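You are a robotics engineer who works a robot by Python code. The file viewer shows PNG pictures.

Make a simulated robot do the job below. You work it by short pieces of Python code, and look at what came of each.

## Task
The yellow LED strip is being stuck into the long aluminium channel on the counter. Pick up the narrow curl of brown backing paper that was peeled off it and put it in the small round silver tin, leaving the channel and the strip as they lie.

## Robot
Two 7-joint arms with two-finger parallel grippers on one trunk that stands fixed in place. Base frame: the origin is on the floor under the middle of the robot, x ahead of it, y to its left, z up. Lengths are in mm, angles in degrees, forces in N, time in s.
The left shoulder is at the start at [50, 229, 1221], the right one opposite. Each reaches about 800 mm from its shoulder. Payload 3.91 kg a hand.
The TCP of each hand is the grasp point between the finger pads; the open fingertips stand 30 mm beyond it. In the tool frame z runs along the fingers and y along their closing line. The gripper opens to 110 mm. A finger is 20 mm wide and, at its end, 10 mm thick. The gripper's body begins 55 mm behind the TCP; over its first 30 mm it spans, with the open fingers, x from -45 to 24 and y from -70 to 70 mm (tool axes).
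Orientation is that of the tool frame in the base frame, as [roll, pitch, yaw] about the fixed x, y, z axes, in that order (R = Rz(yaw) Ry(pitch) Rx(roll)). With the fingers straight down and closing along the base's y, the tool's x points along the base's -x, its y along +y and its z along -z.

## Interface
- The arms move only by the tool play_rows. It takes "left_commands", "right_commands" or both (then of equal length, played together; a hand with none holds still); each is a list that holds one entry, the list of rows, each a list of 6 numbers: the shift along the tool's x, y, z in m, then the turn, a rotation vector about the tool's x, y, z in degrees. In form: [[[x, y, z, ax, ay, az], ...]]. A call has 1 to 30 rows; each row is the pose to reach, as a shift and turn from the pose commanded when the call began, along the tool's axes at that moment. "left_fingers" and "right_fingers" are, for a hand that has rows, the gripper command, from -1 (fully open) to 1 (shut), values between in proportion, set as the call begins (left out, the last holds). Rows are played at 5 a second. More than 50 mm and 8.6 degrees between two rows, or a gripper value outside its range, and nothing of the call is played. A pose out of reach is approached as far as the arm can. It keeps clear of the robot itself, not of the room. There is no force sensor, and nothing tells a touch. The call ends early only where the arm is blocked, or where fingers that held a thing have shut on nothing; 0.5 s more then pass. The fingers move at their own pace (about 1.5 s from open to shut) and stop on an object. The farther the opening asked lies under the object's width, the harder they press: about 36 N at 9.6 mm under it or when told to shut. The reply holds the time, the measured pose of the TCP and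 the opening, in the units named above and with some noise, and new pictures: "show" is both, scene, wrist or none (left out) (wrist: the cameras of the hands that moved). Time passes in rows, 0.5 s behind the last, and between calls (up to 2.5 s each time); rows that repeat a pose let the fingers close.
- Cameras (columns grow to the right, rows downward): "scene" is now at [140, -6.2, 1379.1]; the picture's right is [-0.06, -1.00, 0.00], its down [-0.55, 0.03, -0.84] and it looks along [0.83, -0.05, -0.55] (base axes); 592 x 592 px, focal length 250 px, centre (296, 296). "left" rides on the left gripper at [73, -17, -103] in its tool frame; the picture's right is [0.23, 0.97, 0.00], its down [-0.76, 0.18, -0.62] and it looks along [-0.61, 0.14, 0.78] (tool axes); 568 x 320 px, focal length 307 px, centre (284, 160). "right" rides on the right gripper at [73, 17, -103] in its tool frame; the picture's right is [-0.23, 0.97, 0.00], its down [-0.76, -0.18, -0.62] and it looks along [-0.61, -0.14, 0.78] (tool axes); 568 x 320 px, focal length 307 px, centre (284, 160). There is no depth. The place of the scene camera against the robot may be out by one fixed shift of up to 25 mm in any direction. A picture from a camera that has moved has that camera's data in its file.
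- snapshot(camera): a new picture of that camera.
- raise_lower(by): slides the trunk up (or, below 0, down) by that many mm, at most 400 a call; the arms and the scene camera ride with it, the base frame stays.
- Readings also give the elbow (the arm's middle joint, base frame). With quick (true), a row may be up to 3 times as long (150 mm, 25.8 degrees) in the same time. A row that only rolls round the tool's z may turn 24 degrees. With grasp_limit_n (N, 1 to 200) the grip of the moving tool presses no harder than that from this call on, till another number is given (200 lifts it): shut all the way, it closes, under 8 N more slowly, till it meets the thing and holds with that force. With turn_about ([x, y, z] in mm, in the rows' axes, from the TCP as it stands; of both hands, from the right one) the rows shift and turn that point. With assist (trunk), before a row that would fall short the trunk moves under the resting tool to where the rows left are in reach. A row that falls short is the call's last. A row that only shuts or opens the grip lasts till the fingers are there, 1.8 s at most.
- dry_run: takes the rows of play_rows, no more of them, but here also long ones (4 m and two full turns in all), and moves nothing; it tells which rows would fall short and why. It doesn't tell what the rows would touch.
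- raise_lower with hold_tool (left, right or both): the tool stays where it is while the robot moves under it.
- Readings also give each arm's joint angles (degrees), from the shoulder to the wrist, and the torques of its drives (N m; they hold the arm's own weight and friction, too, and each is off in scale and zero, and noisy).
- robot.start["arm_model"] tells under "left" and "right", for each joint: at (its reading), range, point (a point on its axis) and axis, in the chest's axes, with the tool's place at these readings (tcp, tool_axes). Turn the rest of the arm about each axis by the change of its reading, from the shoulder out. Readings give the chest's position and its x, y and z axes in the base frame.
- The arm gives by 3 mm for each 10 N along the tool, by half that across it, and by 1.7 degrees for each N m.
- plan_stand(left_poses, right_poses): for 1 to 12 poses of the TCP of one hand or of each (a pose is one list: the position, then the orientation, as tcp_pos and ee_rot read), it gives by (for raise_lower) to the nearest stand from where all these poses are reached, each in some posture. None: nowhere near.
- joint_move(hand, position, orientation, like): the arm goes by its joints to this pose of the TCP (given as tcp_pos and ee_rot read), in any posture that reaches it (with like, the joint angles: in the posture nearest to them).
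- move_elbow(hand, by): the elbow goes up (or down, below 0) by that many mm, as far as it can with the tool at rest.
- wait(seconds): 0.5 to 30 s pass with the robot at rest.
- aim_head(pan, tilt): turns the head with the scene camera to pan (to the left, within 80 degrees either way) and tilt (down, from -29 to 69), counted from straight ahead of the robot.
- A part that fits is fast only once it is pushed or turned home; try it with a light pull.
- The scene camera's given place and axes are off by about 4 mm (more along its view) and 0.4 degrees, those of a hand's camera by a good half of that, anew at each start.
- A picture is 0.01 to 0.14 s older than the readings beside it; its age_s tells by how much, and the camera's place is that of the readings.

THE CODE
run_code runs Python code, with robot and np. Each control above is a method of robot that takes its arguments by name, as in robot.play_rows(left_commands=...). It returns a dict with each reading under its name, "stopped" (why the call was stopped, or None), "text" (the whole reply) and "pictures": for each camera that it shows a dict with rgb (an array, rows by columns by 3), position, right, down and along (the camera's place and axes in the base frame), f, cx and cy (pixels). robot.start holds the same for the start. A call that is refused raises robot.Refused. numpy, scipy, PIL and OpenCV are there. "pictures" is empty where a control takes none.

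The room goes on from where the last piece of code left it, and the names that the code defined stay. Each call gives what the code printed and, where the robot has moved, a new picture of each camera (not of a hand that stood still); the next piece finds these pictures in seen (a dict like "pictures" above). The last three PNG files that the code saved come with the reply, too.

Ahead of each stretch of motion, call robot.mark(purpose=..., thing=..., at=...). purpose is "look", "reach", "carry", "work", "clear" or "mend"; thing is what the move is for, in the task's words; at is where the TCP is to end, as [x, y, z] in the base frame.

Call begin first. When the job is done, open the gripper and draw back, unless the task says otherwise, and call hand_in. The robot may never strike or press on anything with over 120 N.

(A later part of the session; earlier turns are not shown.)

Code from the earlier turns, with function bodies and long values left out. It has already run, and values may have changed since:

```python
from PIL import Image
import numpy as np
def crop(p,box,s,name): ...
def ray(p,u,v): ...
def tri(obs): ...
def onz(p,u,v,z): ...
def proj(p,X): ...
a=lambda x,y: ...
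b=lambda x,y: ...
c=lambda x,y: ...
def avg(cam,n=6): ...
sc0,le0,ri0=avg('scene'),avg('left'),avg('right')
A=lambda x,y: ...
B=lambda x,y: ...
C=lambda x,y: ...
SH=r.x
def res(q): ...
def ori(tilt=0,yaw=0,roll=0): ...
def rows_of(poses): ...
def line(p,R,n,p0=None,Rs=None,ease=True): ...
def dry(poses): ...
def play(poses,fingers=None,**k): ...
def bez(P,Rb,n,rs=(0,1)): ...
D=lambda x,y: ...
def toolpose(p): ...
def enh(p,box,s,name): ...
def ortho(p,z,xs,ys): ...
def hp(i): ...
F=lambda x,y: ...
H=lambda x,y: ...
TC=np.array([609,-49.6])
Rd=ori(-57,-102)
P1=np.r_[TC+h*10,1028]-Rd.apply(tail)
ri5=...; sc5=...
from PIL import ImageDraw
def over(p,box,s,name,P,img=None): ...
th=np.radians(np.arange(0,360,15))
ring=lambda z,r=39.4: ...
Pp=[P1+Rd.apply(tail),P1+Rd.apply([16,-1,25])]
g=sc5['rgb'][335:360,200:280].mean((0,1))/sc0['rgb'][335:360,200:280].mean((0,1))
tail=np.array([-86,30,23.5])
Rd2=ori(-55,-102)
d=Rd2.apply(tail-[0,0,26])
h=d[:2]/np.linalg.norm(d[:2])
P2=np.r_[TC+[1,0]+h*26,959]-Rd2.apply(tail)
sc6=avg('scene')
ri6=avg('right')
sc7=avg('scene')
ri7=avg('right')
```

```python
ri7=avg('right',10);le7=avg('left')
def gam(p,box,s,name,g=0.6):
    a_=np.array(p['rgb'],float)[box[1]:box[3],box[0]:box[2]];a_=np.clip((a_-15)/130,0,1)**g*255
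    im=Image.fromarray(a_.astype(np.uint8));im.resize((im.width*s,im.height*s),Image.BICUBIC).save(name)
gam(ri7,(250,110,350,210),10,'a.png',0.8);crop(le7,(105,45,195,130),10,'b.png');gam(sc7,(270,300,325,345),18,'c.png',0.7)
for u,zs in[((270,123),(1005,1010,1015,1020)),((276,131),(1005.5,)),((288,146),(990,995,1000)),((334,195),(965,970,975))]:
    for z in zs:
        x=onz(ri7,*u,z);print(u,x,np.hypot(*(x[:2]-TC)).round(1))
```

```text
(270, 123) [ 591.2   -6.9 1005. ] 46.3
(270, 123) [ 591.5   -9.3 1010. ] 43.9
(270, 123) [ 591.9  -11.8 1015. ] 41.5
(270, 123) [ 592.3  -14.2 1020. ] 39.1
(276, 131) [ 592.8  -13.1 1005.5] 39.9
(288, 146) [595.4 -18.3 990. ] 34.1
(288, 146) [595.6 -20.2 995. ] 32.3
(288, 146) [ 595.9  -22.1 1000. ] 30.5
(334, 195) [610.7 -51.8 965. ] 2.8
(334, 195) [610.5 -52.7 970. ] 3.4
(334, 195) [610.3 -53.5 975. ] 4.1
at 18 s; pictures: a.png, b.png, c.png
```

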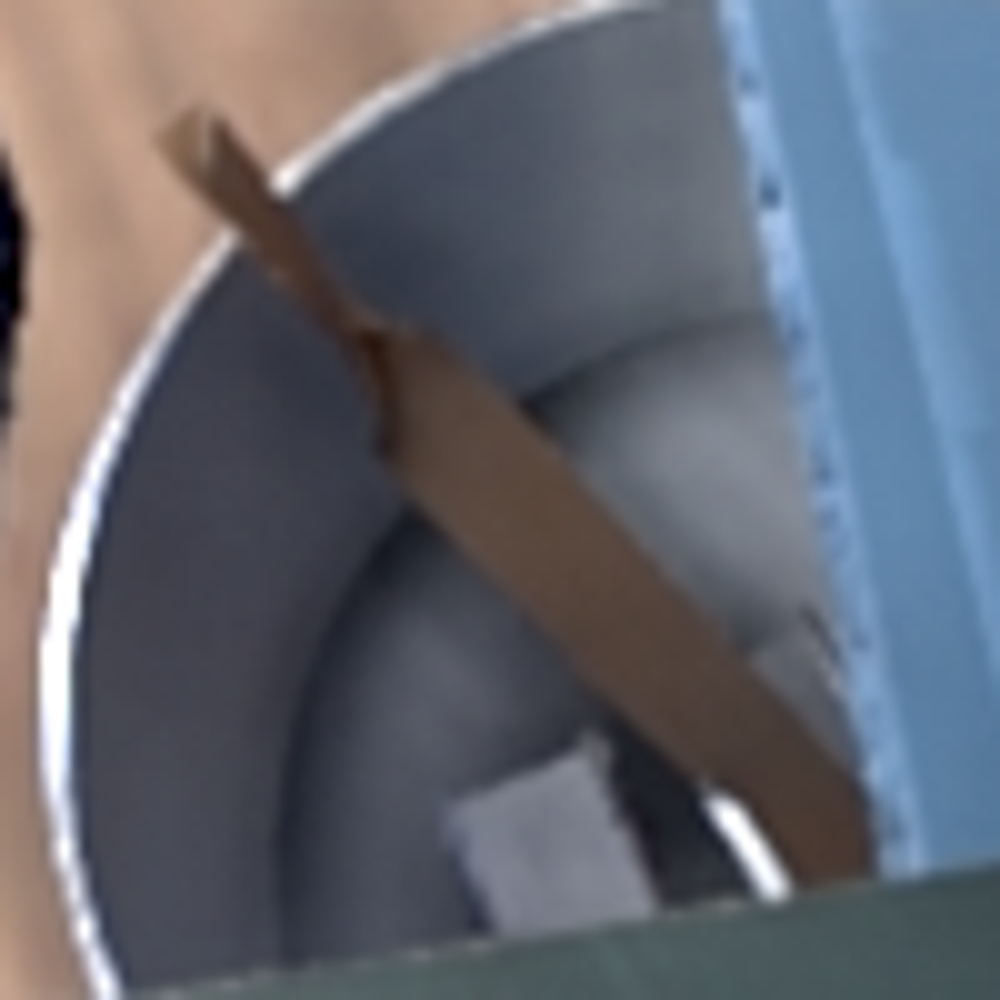

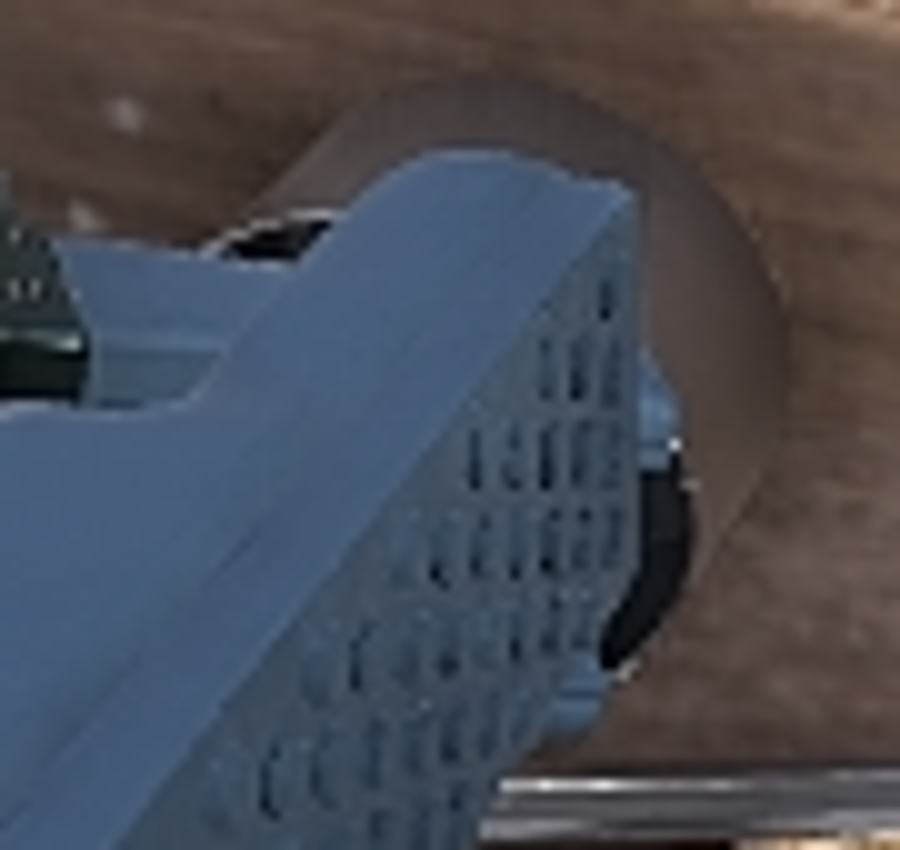

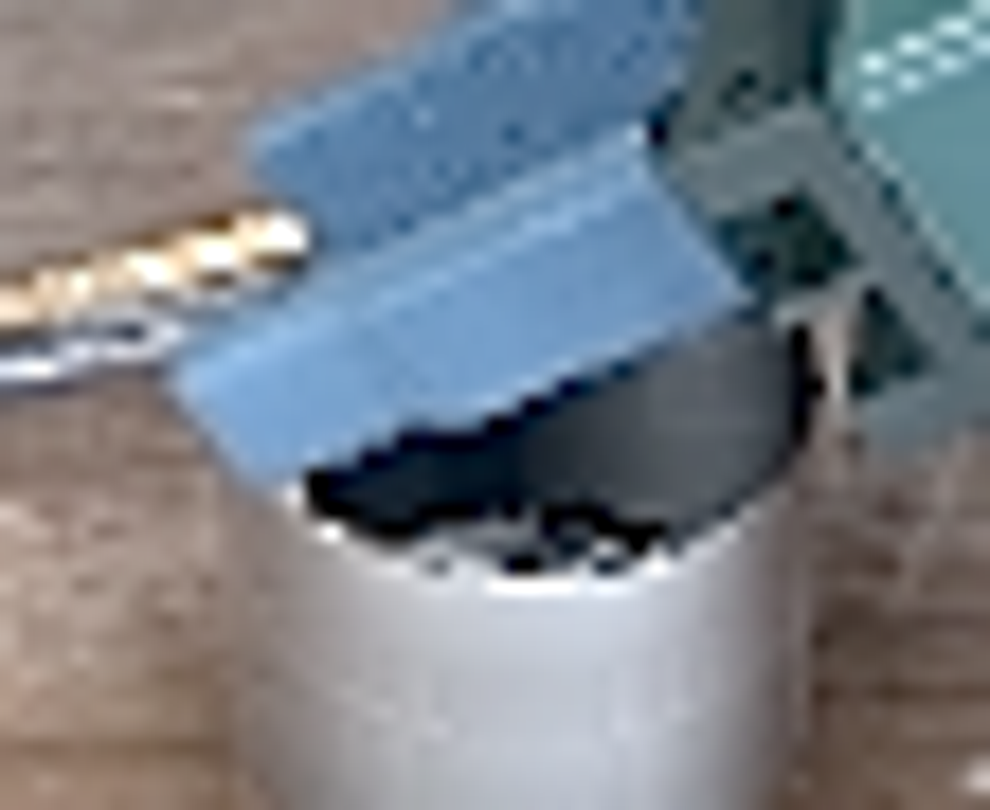

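```python
P3=np.array([555,-150,1170.])
robot.mark(purpose='clear',thing='small round silver tin',at=list(P3))
r=play(bez([P2+[-4,-20,70],P3],Rd2,9),fingers=-1)
sc8=avg('scene');ri8=avg('right');le8=avg('left')
u=proj(ri8,[609,-49,985]).astype(int);print(u)
gam(ri8,(u[0]-70,max(0,u[1]-70),u[0]+70,u[1]+70),7,'a.png',0.8)
im=np.vstack([sc0['rgb'][245:385,0:440],sc8['rgb'][245:385,0:440]]).astype(np.uint8);Image.fromarray(im).resize((1320,840),Image.BICUBIC).save('b.png')
im=np.vstack([le0['rgb'][30:220],le8['rgb'][30:220]]).astype(np.uint8);Image.fromarray(im).resize((1136,760),Image.BICUBIC).save('c.png')
```

```text
time: 20.0
right_tcp_pos: [554.7, -149.5, 1171.9]
right_ee_rot: [-179.9, -55.2, 77.6]
right_gripper_width: 110.0
right_joint angles: [89.0, 49.2, -77.6, 83.5, -52.0, 62.3, -50.0]
right_joint torques: [13.09, 0.33, 7.21, 0.16, 0.66, -0.44, 0.01]
right_elbow: [266.2, -451.8, 1221.0]
right joints allow a turn about the tool's z of: [260.0, -130.0]
trunk travel left (down, up): [-441.0, 62.0]
chest position: [0.2, -0.4, 1219.9]
chest axes: [[1.0, 0.0, 0.0], [0.0, 1.0, 0.0], [0.0, 0.0, 1.0]]
head pan, tilt: [-3.2, 33.3]
[332  99]
at 20 s; pictures: scene, right, a.png, b.png, c.png
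```

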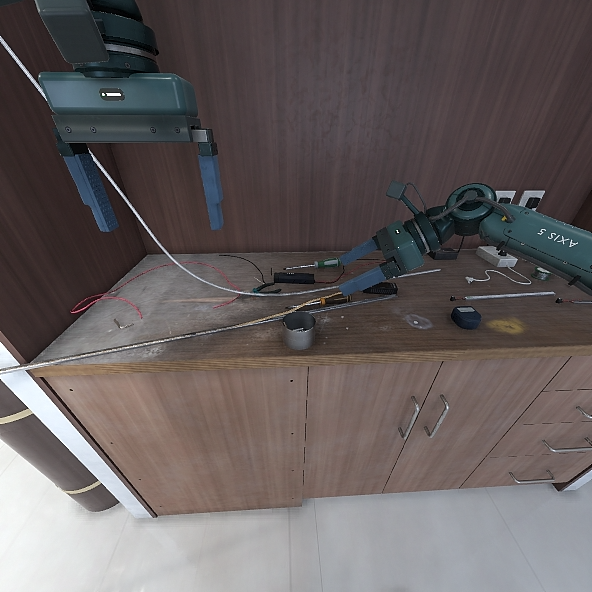

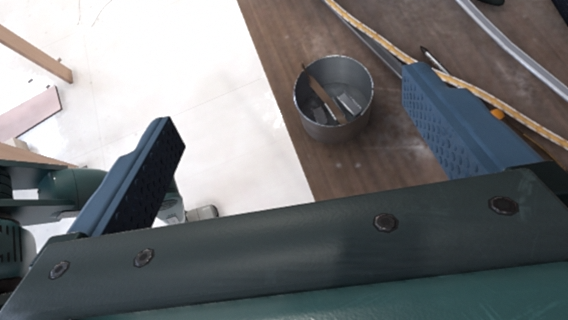

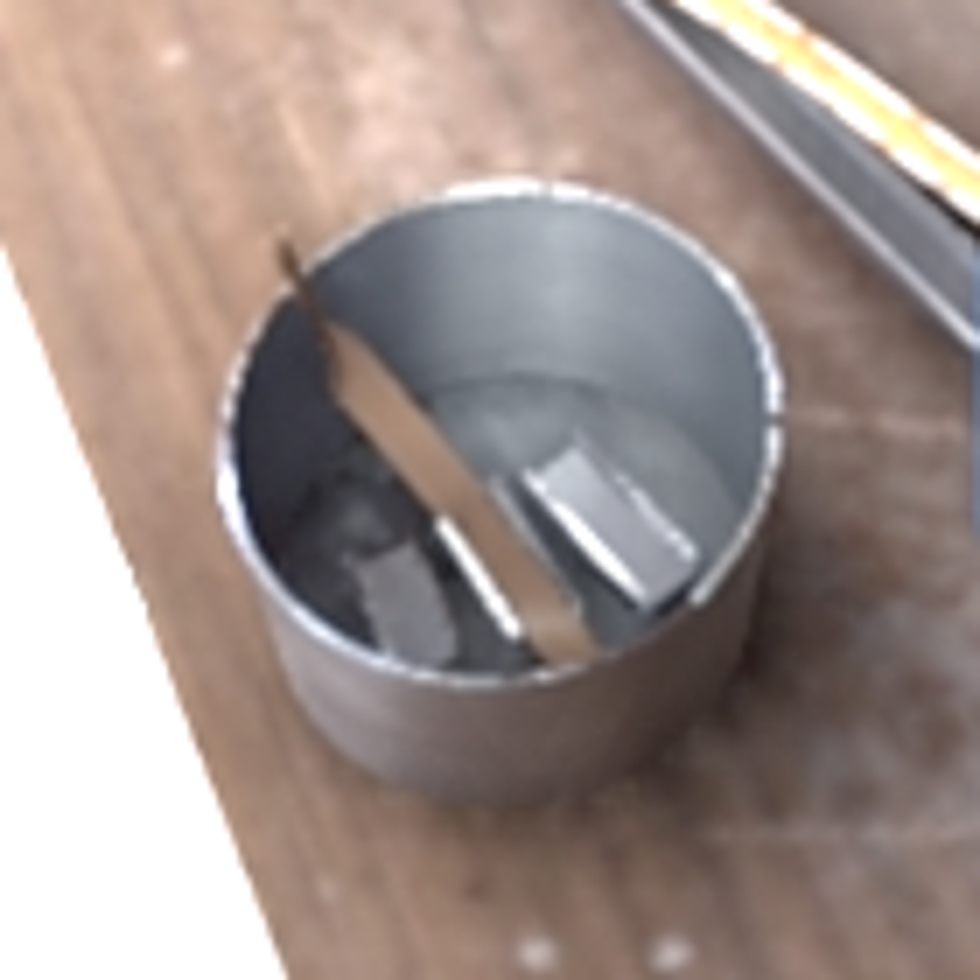

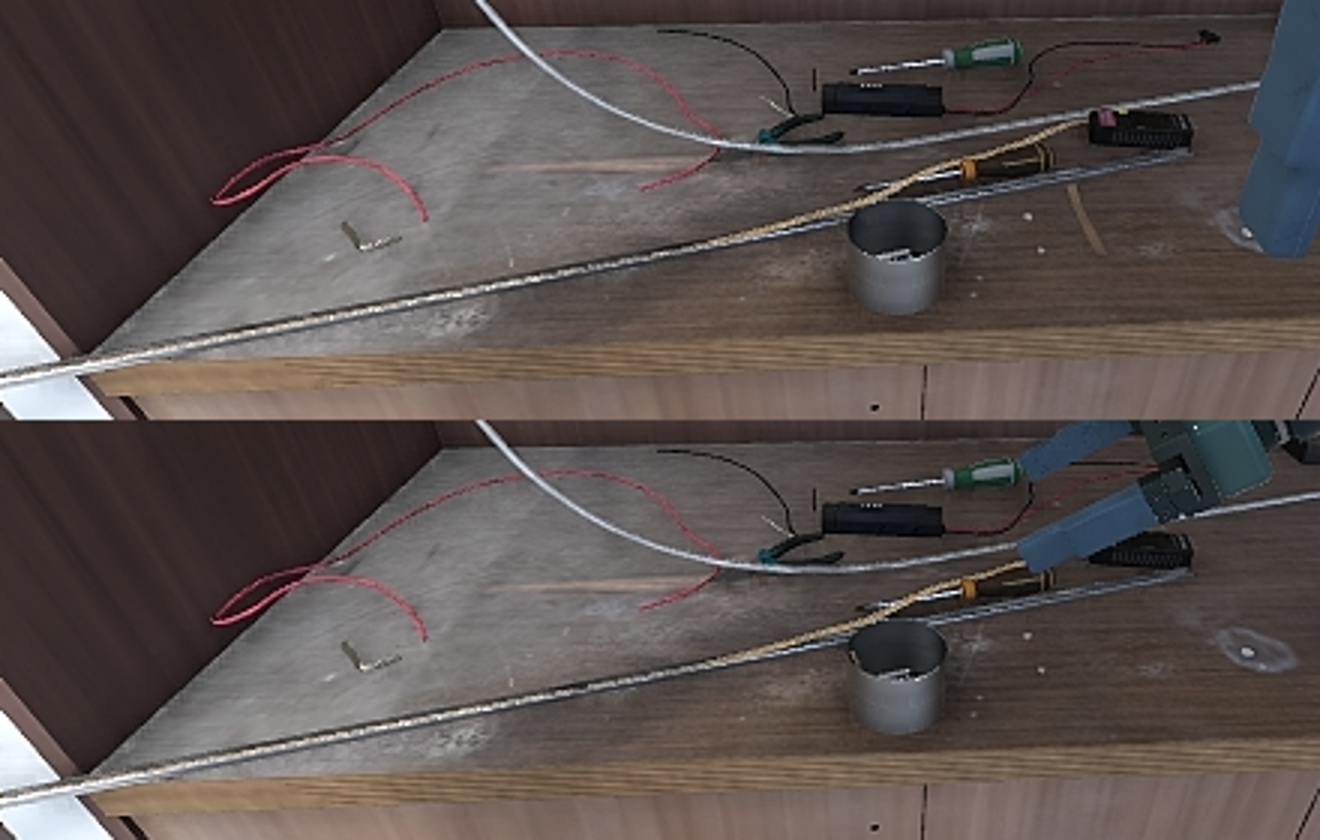

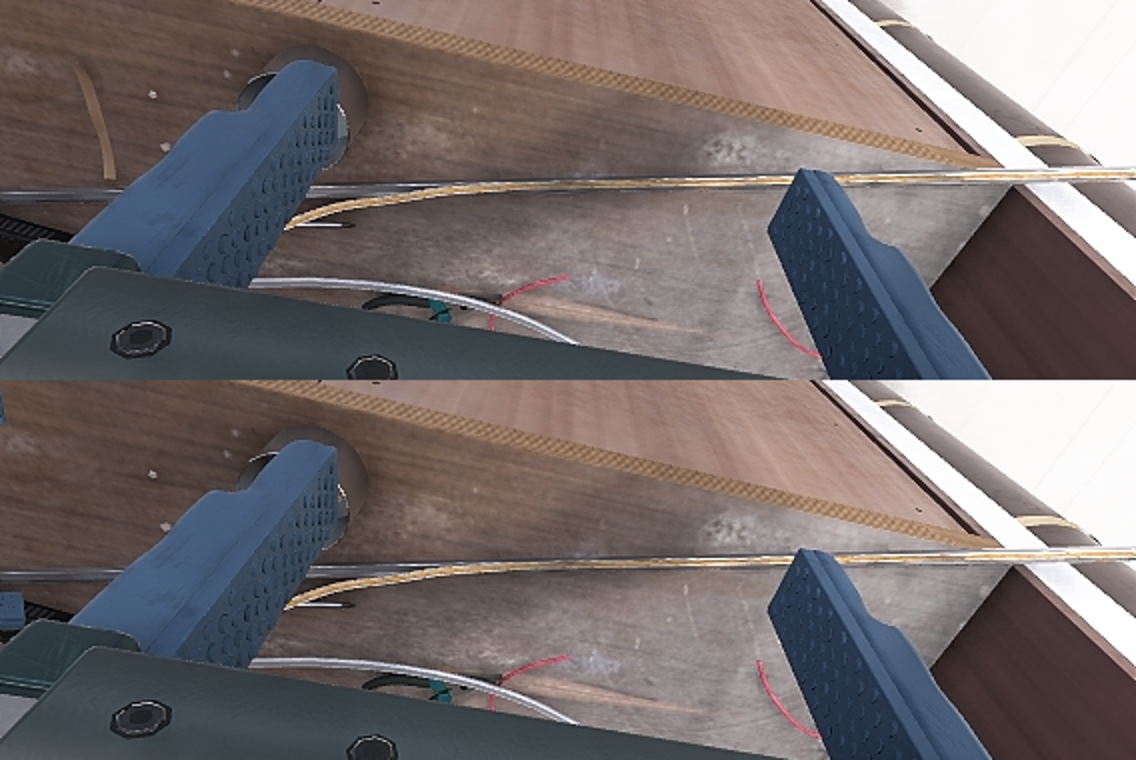

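Request:
hand_in()

```text
Handed in.
```

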